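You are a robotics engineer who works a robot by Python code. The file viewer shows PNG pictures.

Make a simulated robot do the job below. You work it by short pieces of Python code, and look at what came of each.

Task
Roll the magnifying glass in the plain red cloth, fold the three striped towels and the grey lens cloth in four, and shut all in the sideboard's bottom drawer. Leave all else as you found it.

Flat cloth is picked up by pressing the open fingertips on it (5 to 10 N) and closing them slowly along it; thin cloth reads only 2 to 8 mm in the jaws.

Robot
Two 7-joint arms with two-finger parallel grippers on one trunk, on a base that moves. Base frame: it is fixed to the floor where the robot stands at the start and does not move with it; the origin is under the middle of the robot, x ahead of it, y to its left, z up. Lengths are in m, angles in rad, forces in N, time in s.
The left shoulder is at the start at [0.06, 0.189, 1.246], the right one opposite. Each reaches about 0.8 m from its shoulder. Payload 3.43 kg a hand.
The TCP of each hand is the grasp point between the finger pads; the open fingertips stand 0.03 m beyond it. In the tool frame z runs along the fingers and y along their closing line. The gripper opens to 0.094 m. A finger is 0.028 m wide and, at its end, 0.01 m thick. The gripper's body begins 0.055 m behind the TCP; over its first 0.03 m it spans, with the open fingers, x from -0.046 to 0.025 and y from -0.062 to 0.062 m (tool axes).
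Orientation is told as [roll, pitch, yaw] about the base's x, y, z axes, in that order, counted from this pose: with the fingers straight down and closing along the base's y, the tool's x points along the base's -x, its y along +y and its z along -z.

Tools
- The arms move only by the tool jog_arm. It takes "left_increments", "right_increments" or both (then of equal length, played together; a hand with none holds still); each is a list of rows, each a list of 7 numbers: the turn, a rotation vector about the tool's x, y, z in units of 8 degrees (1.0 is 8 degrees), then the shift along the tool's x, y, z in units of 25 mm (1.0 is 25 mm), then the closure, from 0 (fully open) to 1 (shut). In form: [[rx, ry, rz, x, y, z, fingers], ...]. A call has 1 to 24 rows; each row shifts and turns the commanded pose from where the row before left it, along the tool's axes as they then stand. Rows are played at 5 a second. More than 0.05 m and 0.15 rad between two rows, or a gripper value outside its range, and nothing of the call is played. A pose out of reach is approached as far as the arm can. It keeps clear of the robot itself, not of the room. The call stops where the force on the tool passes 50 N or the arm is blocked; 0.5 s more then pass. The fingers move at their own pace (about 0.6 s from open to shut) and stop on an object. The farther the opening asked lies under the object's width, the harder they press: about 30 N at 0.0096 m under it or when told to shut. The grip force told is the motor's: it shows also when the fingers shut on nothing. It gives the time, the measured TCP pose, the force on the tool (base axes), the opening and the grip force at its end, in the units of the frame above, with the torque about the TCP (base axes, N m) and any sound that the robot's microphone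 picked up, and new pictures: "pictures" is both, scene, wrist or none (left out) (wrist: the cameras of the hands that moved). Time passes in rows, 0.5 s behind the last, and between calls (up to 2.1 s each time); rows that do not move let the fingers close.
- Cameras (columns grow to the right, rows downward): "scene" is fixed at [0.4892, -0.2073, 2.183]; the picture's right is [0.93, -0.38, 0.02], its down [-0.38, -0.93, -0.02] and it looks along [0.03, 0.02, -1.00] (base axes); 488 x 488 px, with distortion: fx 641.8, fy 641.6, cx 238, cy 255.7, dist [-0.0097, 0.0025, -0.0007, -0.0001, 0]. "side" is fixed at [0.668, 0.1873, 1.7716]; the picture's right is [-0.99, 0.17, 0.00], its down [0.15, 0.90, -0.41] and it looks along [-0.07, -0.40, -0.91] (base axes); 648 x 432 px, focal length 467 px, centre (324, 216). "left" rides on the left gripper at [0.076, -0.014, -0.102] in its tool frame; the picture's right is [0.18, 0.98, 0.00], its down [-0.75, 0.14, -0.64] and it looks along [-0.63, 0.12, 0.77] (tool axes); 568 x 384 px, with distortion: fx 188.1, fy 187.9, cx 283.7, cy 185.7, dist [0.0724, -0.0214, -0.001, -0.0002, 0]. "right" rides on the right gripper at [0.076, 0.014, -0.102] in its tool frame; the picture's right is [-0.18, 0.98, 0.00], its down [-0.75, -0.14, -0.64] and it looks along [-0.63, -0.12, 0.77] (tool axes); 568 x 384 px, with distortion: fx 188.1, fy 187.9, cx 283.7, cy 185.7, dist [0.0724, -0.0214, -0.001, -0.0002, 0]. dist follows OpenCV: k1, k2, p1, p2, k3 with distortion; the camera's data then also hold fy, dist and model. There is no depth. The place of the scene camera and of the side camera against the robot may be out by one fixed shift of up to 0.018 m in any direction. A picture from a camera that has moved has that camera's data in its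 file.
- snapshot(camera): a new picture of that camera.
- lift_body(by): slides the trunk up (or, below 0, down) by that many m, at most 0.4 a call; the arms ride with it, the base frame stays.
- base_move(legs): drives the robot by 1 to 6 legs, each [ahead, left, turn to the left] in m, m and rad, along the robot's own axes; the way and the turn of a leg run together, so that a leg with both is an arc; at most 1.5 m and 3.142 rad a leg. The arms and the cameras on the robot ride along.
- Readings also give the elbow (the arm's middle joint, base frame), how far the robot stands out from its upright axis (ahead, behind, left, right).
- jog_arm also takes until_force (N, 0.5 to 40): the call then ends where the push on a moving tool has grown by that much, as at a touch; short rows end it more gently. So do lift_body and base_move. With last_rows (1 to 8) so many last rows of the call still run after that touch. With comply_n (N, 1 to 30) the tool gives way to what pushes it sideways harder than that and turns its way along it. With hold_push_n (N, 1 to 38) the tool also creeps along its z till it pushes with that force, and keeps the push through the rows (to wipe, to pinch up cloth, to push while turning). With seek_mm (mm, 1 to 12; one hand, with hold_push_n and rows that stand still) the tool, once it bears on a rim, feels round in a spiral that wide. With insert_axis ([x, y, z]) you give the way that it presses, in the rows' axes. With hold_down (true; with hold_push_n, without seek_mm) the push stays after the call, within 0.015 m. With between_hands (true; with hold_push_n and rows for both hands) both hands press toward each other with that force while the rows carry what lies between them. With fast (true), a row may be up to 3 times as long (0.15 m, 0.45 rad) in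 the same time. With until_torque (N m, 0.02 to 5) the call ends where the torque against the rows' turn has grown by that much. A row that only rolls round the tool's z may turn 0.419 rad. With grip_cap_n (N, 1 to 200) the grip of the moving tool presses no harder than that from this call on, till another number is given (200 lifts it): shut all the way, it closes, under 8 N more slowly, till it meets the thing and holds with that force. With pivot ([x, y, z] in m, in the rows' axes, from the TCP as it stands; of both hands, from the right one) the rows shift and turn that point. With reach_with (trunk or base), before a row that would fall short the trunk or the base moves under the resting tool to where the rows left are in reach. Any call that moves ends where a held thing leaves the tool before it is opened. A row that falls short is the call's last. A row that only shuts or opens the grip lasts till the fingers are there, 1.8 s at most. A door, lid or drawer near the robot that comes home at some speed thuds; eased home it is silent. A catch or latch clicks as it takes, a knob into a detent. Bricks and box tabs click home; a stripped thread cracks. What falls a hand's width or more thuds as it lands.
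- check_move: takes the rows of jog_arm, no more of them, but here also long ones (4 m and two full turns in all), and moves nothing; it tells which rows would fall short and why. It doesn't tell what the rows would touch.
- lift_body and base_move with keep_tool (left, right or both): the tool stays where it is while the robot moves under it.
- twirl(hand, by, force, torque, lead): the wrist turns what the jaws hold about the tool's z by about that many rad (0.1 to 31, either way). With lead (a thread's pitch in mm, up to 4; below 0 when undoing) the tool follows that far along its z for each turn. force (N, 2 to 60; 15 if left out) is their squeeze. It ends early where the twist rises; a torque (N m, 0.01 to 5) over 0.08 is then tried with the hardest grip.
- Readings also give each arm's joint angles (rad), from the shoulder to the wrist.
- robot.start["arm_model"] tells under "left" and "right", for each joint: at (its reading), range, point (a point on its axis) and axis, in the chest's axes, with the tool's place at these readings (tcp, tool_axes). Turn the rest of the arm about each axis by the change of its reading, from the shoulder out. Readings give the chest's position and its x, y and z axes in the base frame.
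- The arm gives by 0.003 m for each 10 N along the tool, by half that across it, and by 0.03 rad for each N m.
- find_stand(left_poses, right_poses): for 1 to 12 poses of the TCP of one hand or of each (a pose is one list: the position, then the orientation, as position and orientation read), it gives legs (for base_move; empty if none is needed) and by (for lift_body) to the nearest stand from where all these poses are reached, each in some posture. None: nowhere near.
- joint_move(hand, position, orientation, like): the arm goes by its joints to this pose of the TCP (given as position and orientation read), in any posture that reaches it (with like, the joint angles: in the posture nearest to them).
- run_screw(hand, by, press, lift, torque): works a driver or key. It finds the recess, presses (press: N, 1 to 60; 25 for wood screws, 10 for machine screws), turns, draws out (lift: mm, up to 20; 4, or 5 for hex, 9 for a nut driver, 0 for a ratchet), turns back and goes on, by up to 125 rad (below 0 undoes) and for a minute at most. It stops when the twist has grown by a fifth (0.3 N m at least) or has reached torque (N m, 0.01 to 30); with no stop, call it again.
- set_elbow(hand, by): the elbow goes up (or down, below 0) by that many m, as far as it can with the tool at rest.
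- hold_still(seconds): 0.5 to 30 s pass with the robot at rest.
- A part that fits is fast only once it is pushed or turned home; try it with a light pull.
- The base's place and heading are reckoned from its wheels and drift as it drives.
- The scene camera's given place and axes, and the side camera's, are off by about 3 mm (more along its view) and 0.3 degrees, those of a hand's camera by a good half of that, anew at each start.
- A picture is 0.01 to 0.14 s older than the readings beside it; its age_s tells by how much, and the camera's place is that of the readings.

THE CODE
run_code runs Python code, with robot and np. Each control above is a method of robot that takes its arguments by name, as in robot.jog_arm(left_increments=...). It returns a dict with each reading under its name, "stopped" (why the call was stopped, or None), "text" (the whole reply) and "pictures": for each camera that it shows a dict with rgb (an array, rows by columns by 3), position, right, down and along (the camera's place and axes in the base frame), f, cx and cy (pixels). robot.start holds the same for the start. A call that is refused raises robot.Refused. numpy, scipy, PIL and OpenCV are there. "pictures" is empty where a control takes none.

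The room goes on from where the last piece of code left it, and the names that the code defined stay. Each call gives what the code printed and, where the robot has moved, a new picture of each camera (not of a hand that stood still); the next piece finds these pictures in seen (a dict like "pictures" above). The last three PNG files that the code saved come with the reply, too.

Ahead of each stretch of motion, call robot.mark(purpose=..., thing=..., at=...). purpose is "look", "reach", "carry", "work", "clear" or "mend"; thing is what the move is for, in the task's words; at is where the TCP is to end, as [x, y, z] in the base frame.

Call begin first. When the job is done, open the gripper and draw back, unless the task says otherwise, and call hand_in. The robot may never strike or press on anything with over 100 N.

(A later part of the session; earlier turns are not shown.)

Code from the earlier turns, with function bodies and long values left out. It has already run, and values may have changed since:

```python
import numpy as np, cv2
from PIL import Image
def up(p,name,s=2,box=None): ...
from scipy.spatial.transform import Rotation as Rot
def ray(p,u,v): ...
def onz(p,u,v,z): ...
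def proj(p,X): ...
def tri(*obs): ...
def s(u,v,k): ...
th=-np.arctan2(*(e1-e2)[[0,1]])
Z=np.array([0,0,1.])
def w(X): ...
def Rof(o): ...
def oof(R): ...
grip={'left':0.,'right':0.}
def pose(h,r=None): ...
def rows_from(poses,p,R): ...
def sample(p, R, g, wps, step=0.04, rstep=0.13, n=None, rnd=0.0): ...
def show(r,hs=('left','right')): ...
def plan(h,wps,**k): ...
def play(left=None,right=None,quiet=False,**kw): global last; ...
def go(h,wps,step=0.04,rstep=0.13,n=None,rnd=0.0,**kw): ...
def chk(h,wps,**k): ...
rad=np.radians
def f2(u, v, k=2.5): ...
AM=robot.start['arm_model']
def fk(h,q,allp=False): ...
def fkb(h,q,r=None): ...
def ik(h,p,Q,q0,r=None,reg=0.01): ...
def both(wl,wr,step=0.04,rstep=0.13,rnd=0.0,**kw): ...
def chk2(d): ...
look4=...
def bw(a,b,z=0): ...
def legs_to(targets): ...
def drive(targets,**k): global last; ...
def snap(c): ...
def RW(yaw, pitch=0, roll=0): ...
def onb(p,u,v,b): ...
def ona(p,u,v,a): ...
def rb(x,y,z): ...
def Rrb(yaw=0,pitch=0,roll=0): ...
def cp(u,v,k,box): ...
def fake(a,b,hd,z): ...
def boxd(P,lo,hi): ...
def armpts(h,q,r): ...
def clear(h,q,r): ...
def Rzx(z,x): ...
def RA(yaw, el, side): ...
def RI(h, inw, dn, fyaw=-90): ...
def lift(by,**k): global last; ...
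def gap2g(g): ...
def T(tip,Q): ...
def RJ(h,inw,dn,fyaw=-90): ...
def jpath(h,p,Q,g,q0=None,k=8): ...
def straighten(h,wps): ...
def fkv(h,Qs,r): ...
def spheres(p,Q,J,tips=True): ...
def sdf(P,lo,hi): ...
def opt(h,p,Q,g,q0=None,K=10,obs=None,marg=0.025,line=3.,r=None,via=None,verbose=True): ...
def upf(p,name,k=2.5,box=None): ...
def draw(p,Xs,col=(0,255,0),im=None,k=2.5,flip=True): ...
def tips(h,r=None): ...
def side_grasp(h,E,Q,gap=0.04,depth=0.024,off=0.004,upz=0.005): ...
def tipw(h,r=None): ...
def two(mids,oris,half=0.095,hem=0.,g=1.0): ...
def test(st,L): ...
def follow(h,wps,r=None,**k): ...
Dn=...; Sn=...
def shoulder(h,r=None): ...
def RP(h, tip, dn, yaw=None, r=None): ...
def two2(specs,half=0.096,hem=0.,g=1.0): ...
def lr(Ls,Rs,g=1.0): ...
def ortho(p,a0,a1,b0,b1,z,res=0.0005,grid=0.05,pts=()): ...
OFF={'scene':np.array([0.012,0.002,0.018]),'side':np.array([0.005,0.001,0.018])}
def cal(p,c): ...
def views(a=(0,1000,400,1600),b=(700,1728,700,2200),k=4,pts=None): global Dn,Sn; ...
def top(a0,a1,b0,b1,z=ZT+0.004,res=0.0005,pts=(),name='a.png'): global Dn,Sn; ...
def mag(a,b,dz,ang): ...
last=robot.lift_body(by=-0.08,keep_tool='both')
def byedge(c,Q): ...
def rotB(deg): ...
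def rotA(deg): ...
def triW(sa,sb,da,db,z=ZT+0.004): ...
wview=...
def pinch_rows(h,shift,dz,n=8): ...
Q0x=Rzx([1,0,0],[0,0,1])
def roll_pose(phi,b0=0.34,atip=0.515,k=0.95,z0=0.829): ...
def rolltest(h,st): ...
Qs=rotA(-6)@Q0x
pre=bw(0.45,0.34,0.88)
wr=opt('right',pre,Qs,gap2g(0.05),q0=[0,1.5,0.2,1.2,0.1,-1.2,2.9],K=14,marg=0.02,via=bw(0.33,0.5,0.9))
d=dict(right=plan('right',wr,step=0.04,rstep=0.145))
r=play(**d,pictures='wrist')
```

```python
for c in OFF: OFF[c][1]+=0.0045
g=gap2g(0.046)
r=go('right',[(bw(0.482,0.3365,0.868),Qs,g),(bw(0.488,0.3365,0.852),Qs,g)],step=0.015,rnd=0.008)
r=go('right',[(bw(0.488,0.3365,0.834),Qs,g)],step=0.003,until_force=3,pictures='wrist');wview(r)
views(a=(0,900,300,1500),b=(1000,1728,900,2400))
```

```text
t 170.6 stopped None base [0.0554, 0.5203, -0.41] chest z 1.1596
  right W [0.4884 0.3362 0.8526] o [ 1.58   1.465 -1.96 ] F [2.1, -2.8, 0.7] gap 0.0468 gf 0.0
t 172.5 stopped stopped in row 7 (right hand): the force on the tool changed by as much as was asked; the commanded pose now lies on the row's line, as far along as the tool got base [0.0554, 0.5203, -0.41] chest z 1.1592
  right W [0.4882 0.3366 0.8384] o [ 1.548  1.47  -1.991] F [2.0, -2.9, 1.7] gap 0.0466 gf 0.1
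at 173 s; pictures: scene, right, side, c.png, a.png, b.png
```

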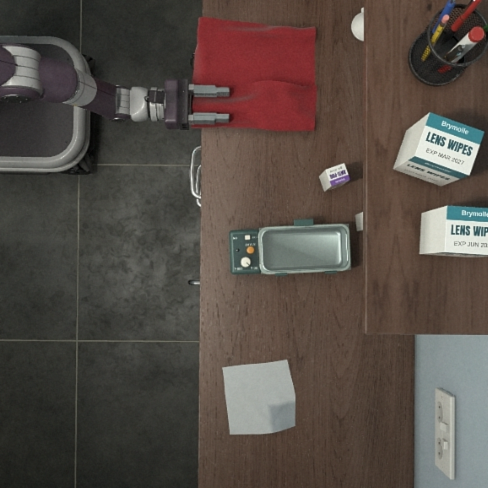

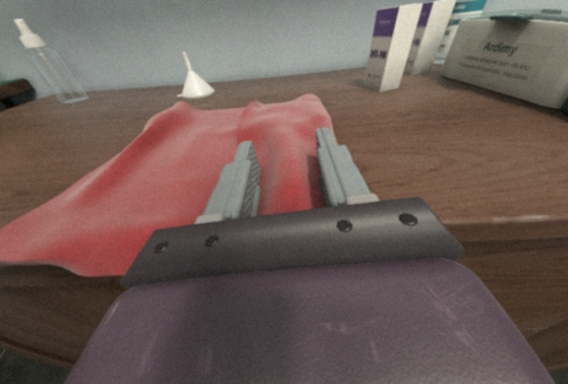

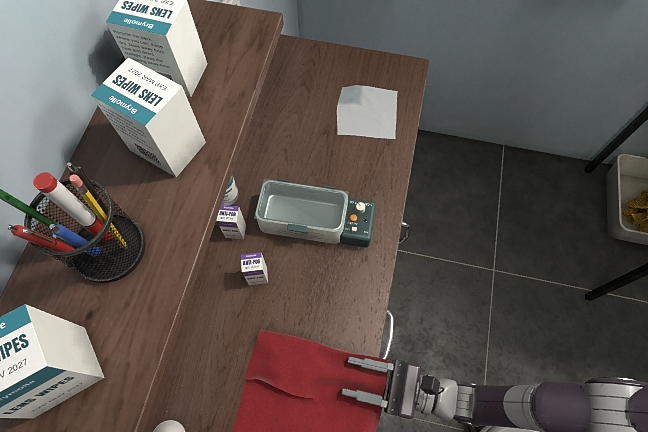

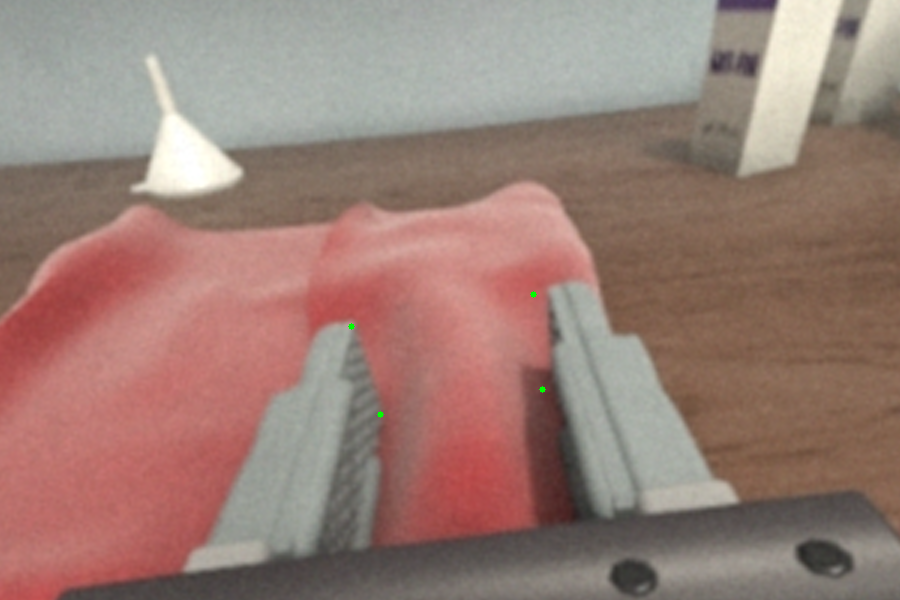

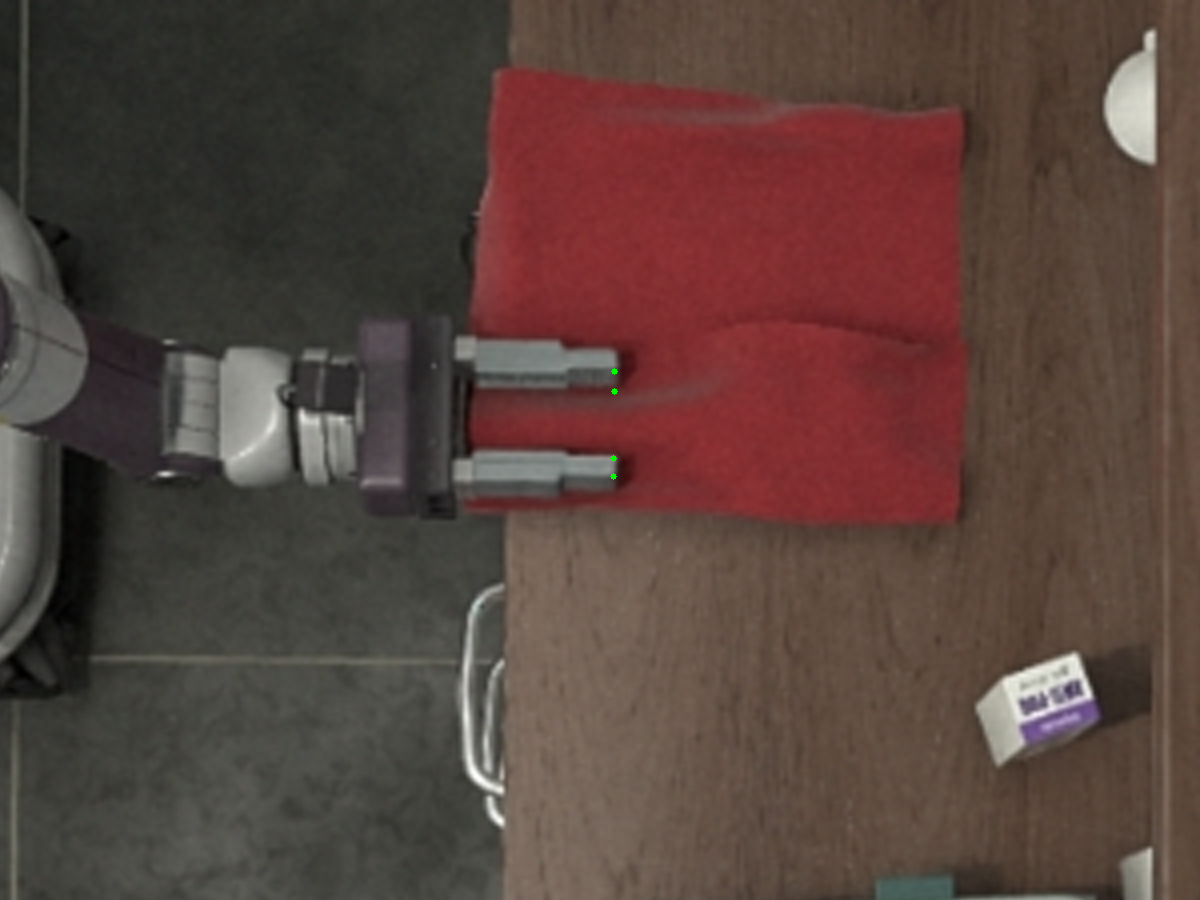

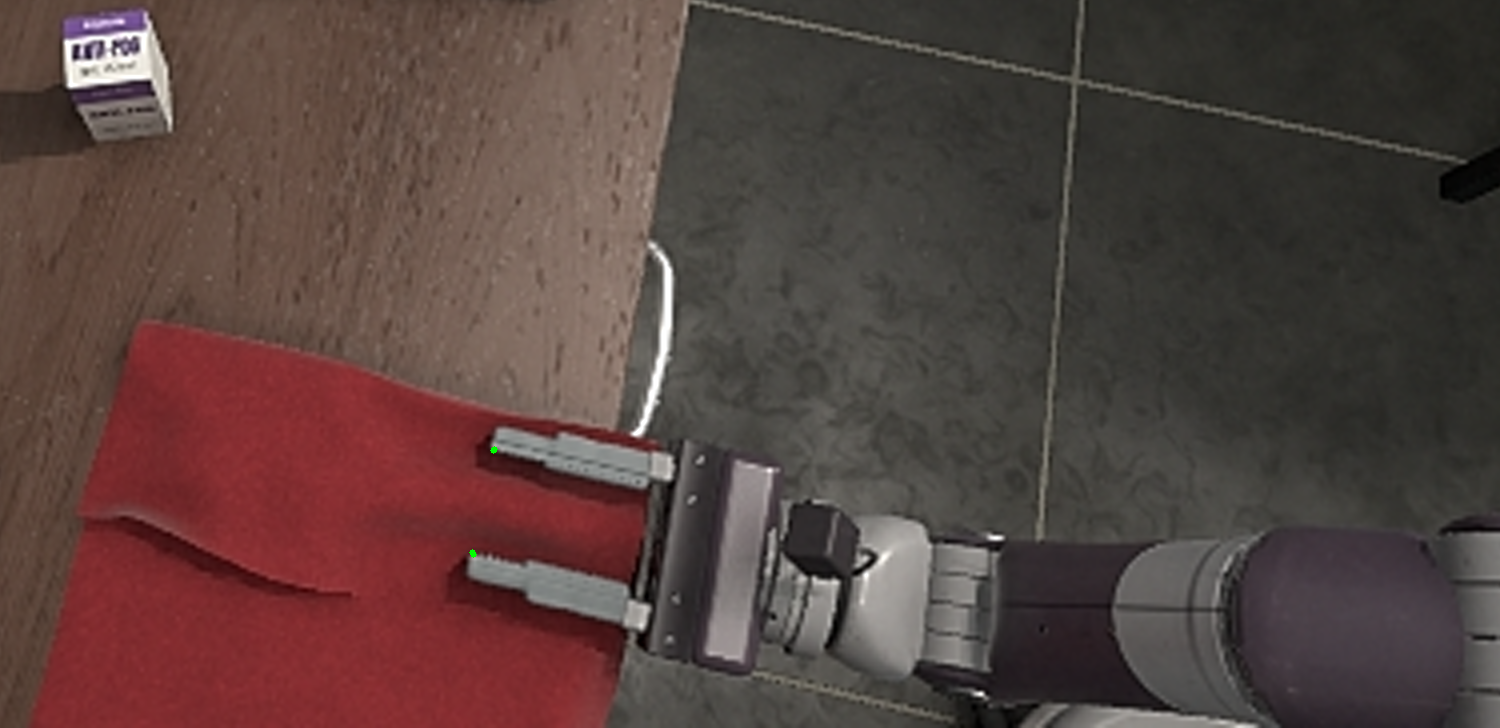

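```python
p,Q=pose('right');g0=grip['right']
L=[(p-Z*0.0003*i,Q,g0+(0.85-g0)*i/4) for i in range(1,5)]+[(p-Z*0.0012,Q,1.0)]*2
r=play(right=rows_from(L,p,Q),pictures='wrist');wview(r)
p,Q=pose('right');hax=bw(w(p)[0],w(p)[1],0.829);relx=Q.T@(p-hax);print(relx)
def roll_pose(phi,k=0.94):
    ph=rad(phi);n=int(min(1,phi//180));f=ph-n*np.pi
    b=k*(n*0.099+0.036*(1-np.cos(f))+0.0085*f);z=0.829+0.036*np.sin(f)+0.004*phi/360
    Q_=rotA(-phi)@Qg
    low=min((Q_@(relx+[x,y,0]))[2] for x in(-0.014,0.014) for y in(-0.033,0.033))
    if phi>25: z=max(z,0.8245+0.003*phi/360-low)
    return hax+bw(0,b,z-0.829)+Q_@relx,Q_,1.0
Qg=Q.copy()
PH=np.arange(7.5,338,7.5);RL=[roll_pose(x) for x in PH]
print(np.array([np.r_[x,w(l[0])] for x,l in zip(PH,RL)])[::3].round(3))
rows=rows_from(RL[1::2]+[RL[-1]],p,Q)
c=robot.check_move(right_increments=rows);print(c['text'])
```

```text
t 179.4 stopped stopped in row 4 (right hand): the force on the tool passed its limit at 72 N (the readings are from after the stop); the commanded pose is now the measured one base [0.0554, 0.5204, -0.41] chest z 1.1593
  right W [0.491  0.3351 0.8475] o [ 1.834  1.459 -1.707] F [0.8, -2.3, 6.2] gap 0.0154 gf 3.5
[0.0184 0.002  0.0005]
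[[  7.5     0.491   0.339   0.852]
 [ 30.      0.491   0.353   0.863]
 [ 52.5     0.491   0.37    0.869]
 [ 75.      0.491   0.388   0.869]
 [ 97.5     0.491   0.405   0.863]
 [120.      0.491   0.419   0.86 ]
 [142.5     0.491   0.427   0.855]
 [165.      0.491   0.429   0.845]
 [187.5     0.491   0.427   0.847]
 [210.      0.491   0.428   0.857]
 [232.5     0.491   0.434   0.862]
 [255.      0.491   0.446   0.862]
 [277.5     0.491   0.462   0.87 ]
 [300.      0.491   0.48    0.873]
 [322.5     0.491   0.497   0.869]]
every row is in reach
at 180 s; hardest force stop 72 N; pictures: scene, right, side, c.png
```

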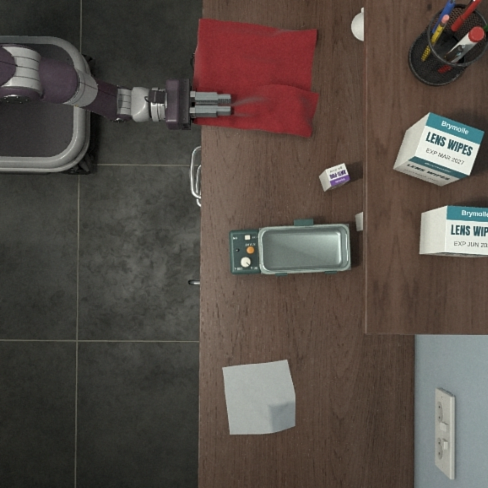

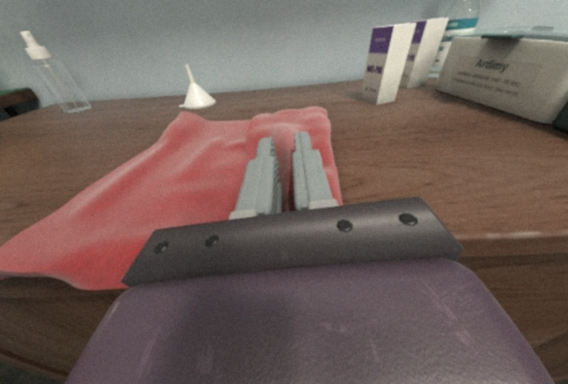

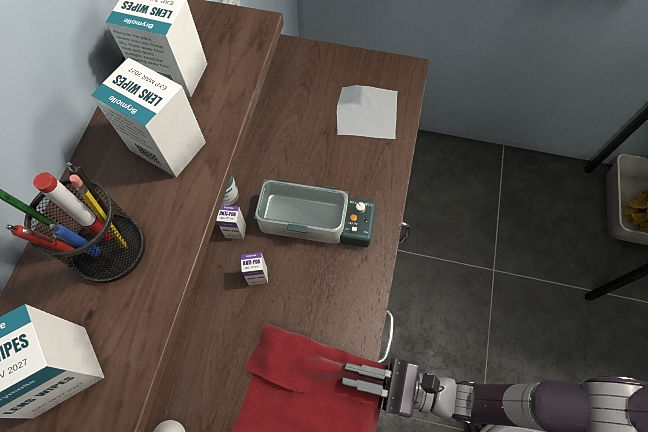

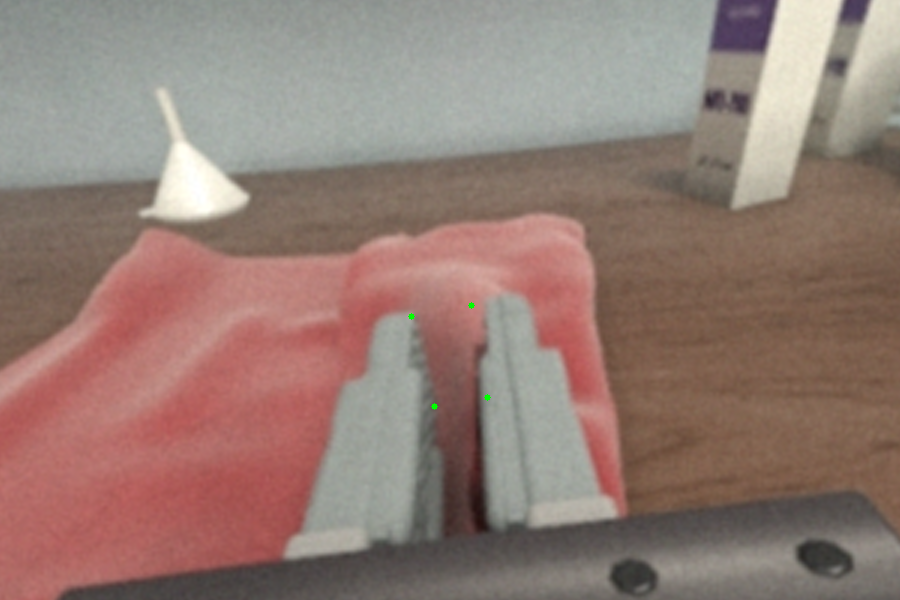

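```python
p,Q=pose('right');grip['right']=gap2g(last['right_finger_gap']);g=gap2g(0.026)
robot.mark(purpose='mend',thing='grip that slid off the covered handle',at=(p+bw(-0.04,0,0.06)).tolist())
L=[(p+Z*0.002,Q,g),(p+Z*0.008,Q,g),(p+bw(-0.003,0,0.022),Q,g),(p+bw(-0.015,0,0.04),Q,g),(p+bw(-0.04,0,0.06),Q,g)]
r=play(right=rows_from(L,p,Q),pictures='wrist');top(0.40,0.8,0.2,0.6);up(r['pictures']['right'],'b.png',2.5)
```

```text
t 181.1 stopped None base [0.0554, 0.5203, -0.41] chest z 1.1593
  right W [0.4517 0.335  0.9062] o [ 1.724  1.461 -1.817] F [2.4, -2.9, 1.0] gap 0.0262 gf 0.1
at 181 s; pictures: scene, right, side, a.png, b.png
```

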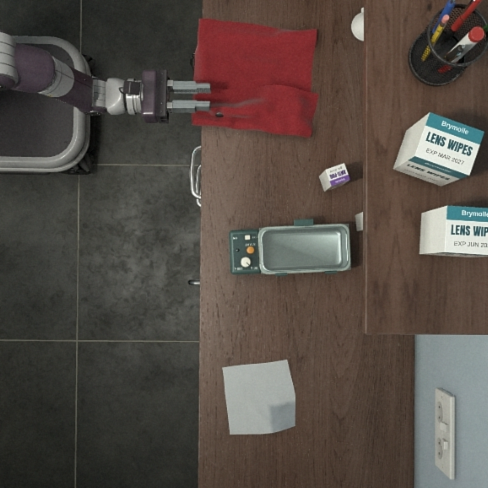

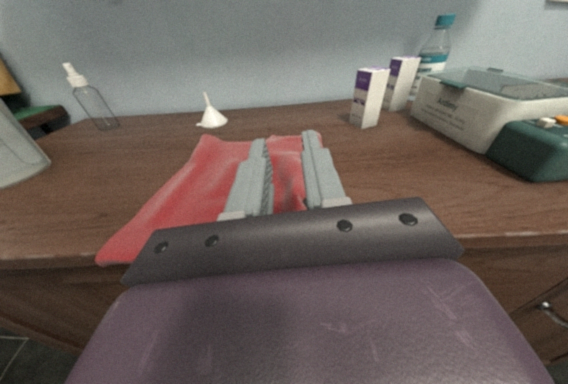

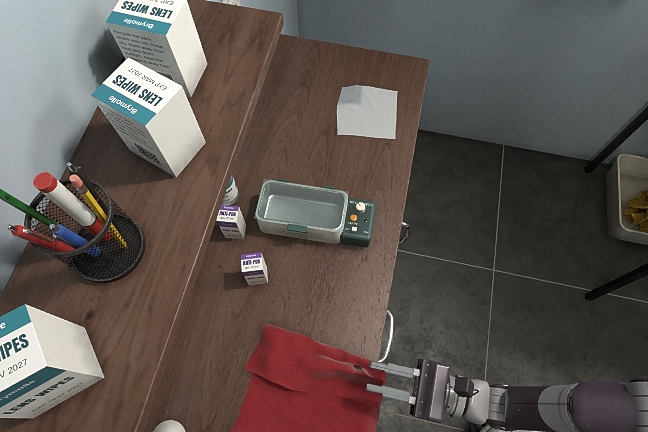

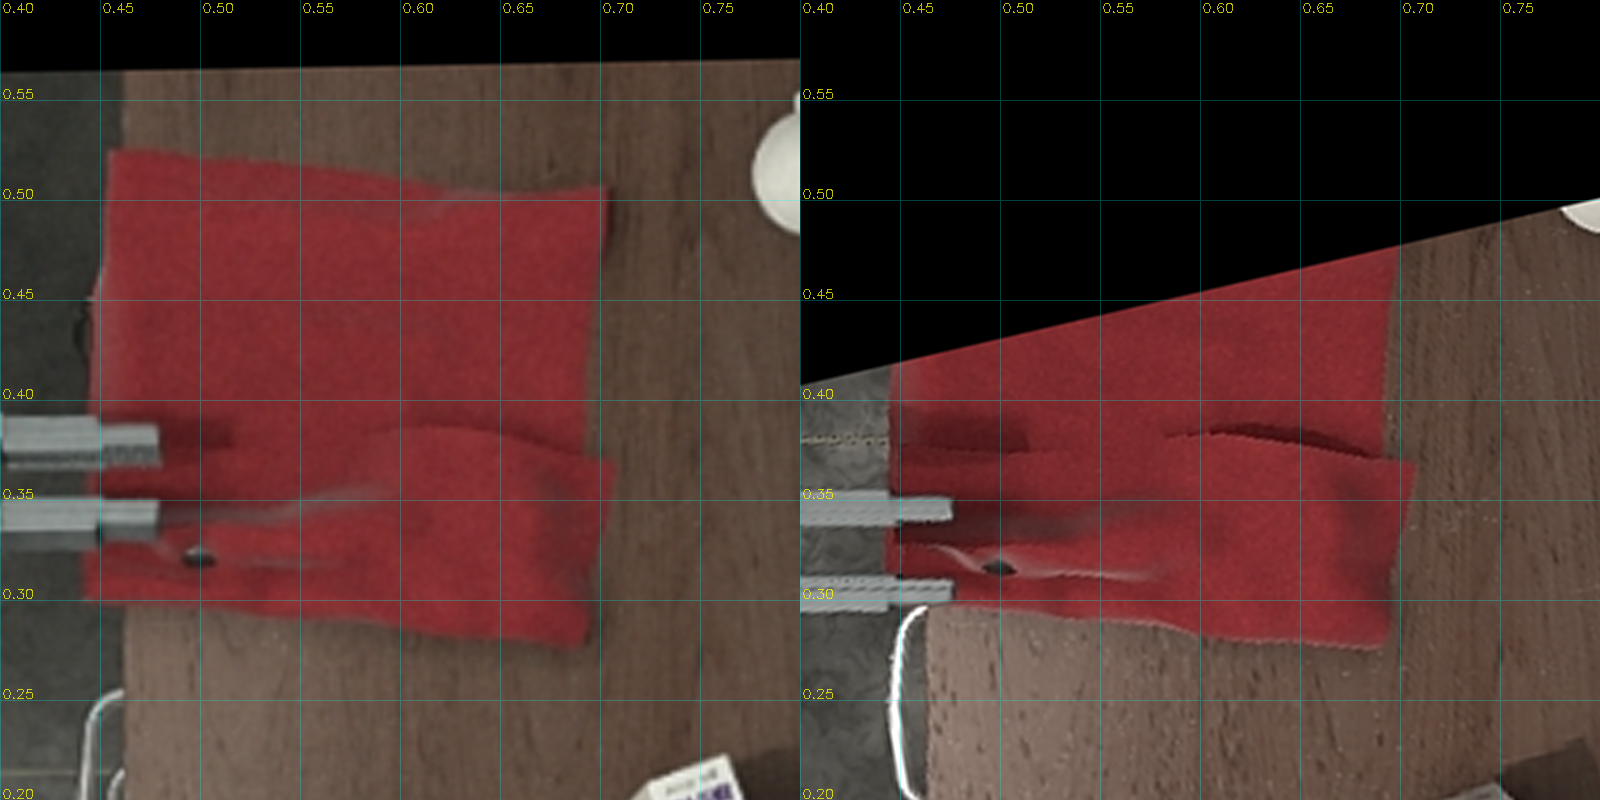

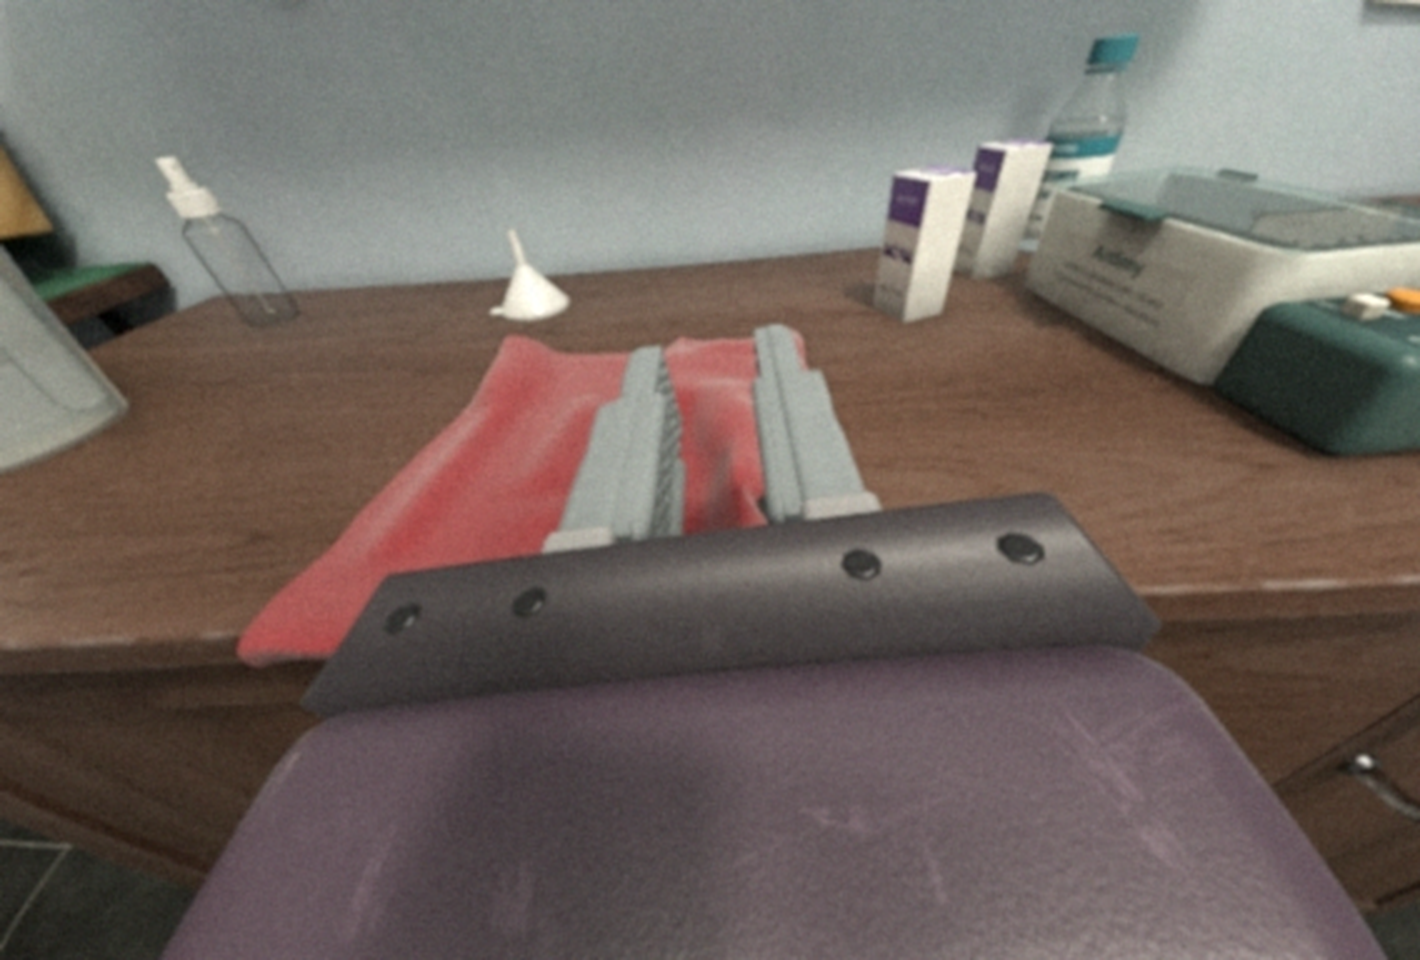

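```python
up(Dn,'a.png',12,(290,335,400,410));up(Sn,'b.png',12,(180,80,290,145))
```

```text
at 181 s; pictures: a.png, b.png
```

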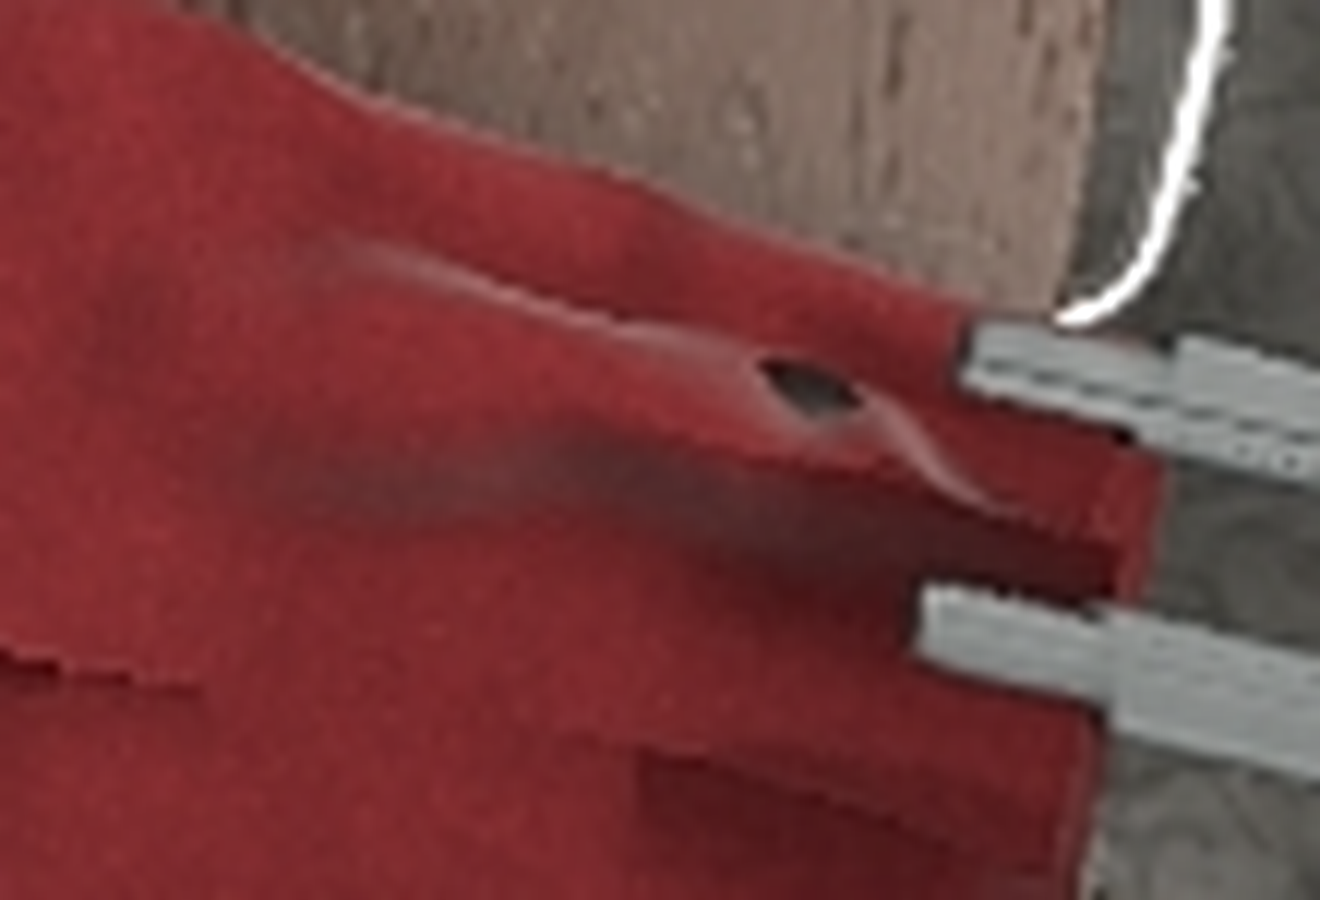

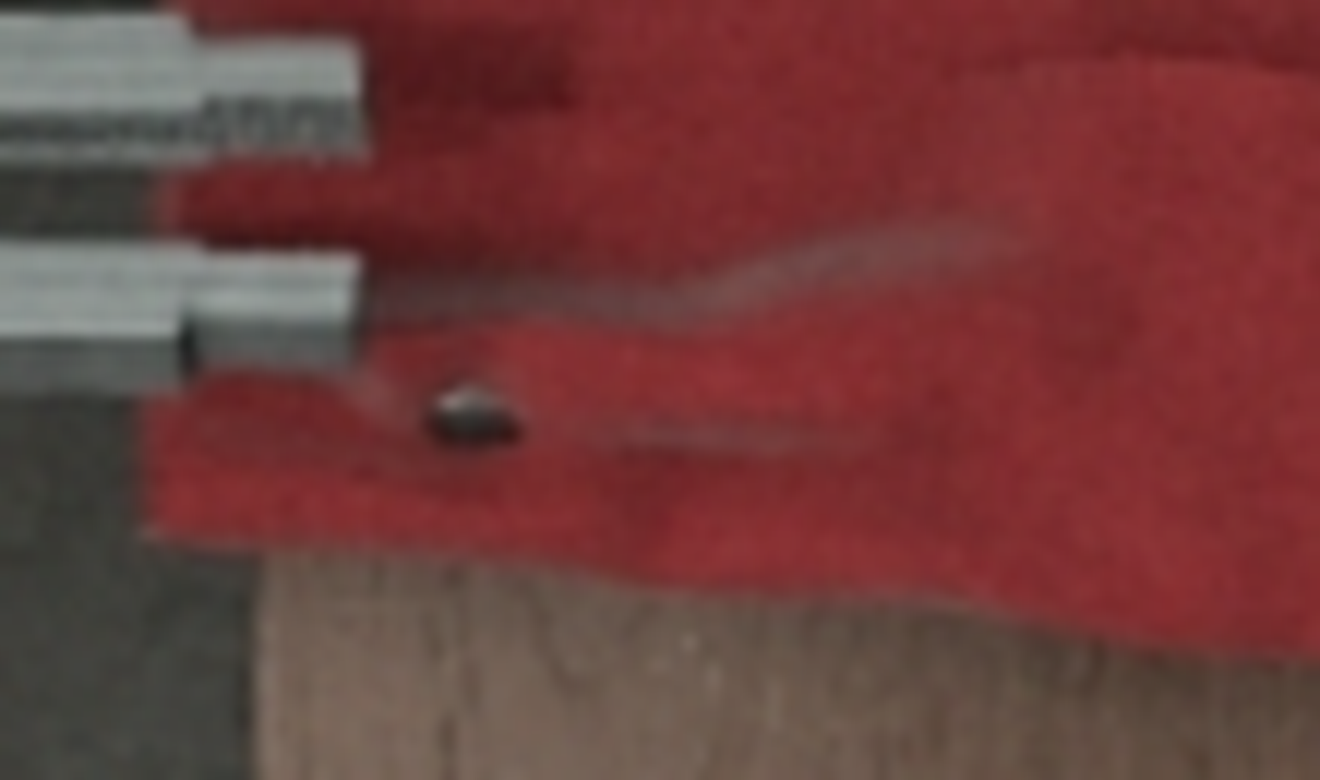

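```python
QF=RW(5,-14);QN=RW(0,-14)
for st in[(0.13,0.16,35,1.16),(0.135,0.2,35,1.16),(0.13,0.14,45,1.16),(0.15,0.22,25,1.16)]:
    r_=fake(*st);print(st)
    for h,L in(('right',[((0.66,0.495,0.82),QF),((0.66,0.305,0.853),rotA(28)@QF)]),('left',[((0.486,0.515,0.82),QN),((0.486,0.265,0.85),rotA(28)@QN)])):
        q=np.array([0,1.1,0.1,1.4,0,0.4,0])
        for t,Q in L:
            q,e1_,e2_=ik(h,T(t,Q),Q,q,r_);J=fk(h,q,True)[2];o='left' if h=='right' else 'right'
            print('  ',h,q.round(2),round(e1_,4),round(e2_,3),{k:v for k,v in clear(h,q,r_).items() if v<0.04},'wrist-other shoulder',np.linalg.norm((J[5]-AM[o]['point'][1])[:2]).round(3))
print('jug',w(onz(look4['left'],*f2(478,812),0.82)))
```

```text
(0.13, 0.16, 35, 1.16)
   right [-0.35  1.4  -0.06  0.91 -0.27  0.75  1.05] 0.0 0.0 {} wrist-other shoulder 0.553
   right [ 0.16  0.86  0.19  1.93 -0.85 -0.44  1.31] 0.0 0.0 {'box': 0.033} wrist-other shoulder 0.557
   left [-0.18  0.64  0.75  1.34  0.5   0.21 -0.91] 0.0 0.0 {} wrist-other shoulder 0.497
   left [-1.1   0.83  0.38  1.56  2.11 -0.64 -1.79] 0.0 0.0 {} wrist-other shoulder 0.186
(0.135, 0.2, 35, 1.16)
   right [-0.31  1.22  0.05  1.14 -0.33  0.58  1.09] 0.0 0.0 {} wrist-other shoulder 0.539
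   right [ 0.26  0.8   0.27  1.97 -0.89 -0.49  1.23] 0.0 0.0 {'box': 0.033} wrist-other shoulder 0.565
   left [-0.27  0.54  0.89  1.33  0.48  0.17 -0.81] 0.0 0.0 {} wrist-other shoulder 0.457
   left [-1.19  0.83  0.44  1.44  2.24 -0.71 -1.84] 0.0 0.0 {} wrist-other shoulder 0.159
(0.13, 0.14, 45, 1.16)
   right [-0.19  1.3  -0.    1.04 -0.31  0.67  1.12] 0.0 0.0 {} wrist-other shoulder 0.593
   right [ 0.33  0.79  0.28  1.96 -0.77 -0.48  1.22] 0.0 0.0 {'box': 0.033} wrist-other shoulder 0.58
   left [-0.32  0.91  0.36  1.41  0.42  0.27 -0.86] 0.0 0.0 {} wrist-other shoulder 0.483
   left [-1.17  0.6   0.95  1.03 -0.89  0.72  1.05] 0.0 0.0 {} wrist-other shoulder 0.166
(0.15, 0.22, 25, 1.16)
   right [-0.48  1.26  0.02  1.09 -0.31  0.62  1.07] 0.0 0.0 {} wrist-other shoulder 0.487
   right [ 0.08  0.83  0.22  1.95 -0.92 -0.47  1.27] 0.0 0.0 {'box': 0.033} wrist-other shoulder 0.53
   left [-0.13  0.82  0.25  2.02 -0.4  -0.19  0.09] 0.0 0.0 {} wrist-other shoulder 0.464
   left [-1.14  1.03 -0.03  1.84  2.19 -0.67 -1.63] 0.0 0.0 {} wrist-other shoulder 0.169
jug [0.6075 0.8062 0.82  ]
at 181 s; pictures: none, as the robot has not moved
```

```python
def tocur(p,Q,st):
    # pose given for a future stand -> same pose against the robot where it stands now
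    x,y,h=last['robot x, y, heading'];X=bw(st[0],st[1]);Rz=Rot.from_euler('z',h-(rad(st[2])+th)).as_matrix()
    return Rz@(p-X)+np.array([x,y,0]),Rz@Q
st=(0.13,0.16,35);g=gap2g(0.028)
pr,Qr=tocur(T((0.66,0.49,0.885),QF),QF,st);pl,Ql=tocur(T((0.486,0.51,0.885),QN),QN,st);print(w(pr),w(pl))
wr=opt('right',pr,Qr,g,q0=[-0.35,1.3,-0.06,1,-0.27,0.7,1.05],K=12,marg=0.04,via=bw(0.44,0.4,0.95))
wl=opt('left',pl,Ql,g,q0=[-0.18,0.8,0.3,1.6,0.5,0.2,-0.9],K=12)
print(np.array([np.r_[w(x[0]),w(x[1][:,2]),w(y[0]),w(y[1][:,2])] for x,y in zip(wr,wl)]).round(2))
d=both(wl,wr,step=0.04,rstep=0.145)
if chk2(d):
    robot.mark(purpose='reach',thing='long end of the red cloth',at=T((0.66,0.49,0.83),QF).tolist())
    r=play(**d)
    r=drive([(0.13,0.16,th+rad(35))])
    views(a=(0,900,300,1500),b=(1000,1728,700,2200))
    r={'pictures':{h:snap(h) for h in('left','right')},**{k:v for k,v in last.items() if k!='pictures'}}
    Image.fromarray(np.hstack([ortho(r['pictures'][h],0.42,0.78,0.25,0.62,0.822) for h in('right','left')])).save('c.png')
```

```text
[0.4663 0.4635 0.9141] [0.337  0.5818 0.9141]
right end [-0.34  1.05  0.38  0.71 -0.24  0.86  1.01] err 0.0001 off line 0.037 clear {}
left end [-0.19  0.88 -0.09  1.96  0.52  0.2  -0.92] err 0.0 off line 0.003 clear {}
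[[ 0.46  0.35  0.91  0.99  0.06 -0.11  0.27  0.82  0.92  0.3   0.06 -0.95]
 [ 0.47  0.36  0.91  0.97  0.1  -0.23  0.28  0.8   0.92  0.29  0.06 -0.96]
 [ 0.47  0.37  0.92  0.92  0.13 -0.36  0.28  0.78  0.92  0.27  0.05 -0.96]
 [ 0.47  0.39  0.92  0.86  0.15 -0.48  0.29  0.76  0.92  0.26  0.04 -0.97]
 [ 0.47  0.4   0.93  0.79  0.15 -0.6   0.3   0.74  0.92  0.25  0.03 -0.97]
 [ 0.47  0.41  0.93  0.7   0.14 -0.7   0.3   0.71  0.92  0.24  0.01 -0.97]
 [ 0.47  0.42  0.93  0.61  0.11 -0.78  0.31  0.69  0.92  0.23 -0.   -0.97]
 [ 0.46  0.43  0.93  0.52  0.08 -0.85  0.31  0.67  0.92  0.22 -0.02 -0.98]
 [ 0.46  0.44  0.93  0.43  0.04 -0.9   0.32  0.65  0.92  0.21 -0.05 -0.98]
 [ 0.47  0.45  0.93  0.35 -0.01 -0.94  0.33  0.63  0.91  0.21 -0.08 -0.98]
 [ 0.47  0.46  0.92  0.27 -0.06 -0.96  0.33  0.6   0.91  0.2  -0.11 -0.97]
 [ 0.47  0.46  0.91  0.21 -0.12 -0.97  0.34  0.58  0.91  0.2  -0.14 -0.97]]
20 every row is in reach
t 185.6 stopped None base [0.0554, 0.5203, -0.41] chest z 1.16
  left W [0.337  0.5809 0.9146] o [ 0.    -0.239 -1.025] F [0.2, 0.8, 0.6] gap 0.0281 gf 0.0
  right W [0.4676 0.4629 0.9144] o [ 0.004 -0.244 -0.937] F [-0.1, -0.1, 0.2] gap 0.029 gf 0.1
[[ 0.1701 -0.4154  0.6231]]
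t 188.5 stopped None base [0.183, 0.0922, 0.218] chest z 1.1601
  left W [0.4809 0.5089 0.915 ] o [ 0.    -0.246 -0.4  ] F [-0.3, 1.0, 0.3] gap 0.0281 gf 0.1
  right W [0.6552 0.4893 0.9145] o [ 0.005 -0.246 -0.316] F [0.1, -0.1, 0.3] gap 0.029 gf 0.1
base W [0.133  0.1559] 0.6157490789990484
at 188 s; pictures: scene, right, left, side, a.png, b.png, c.png
```

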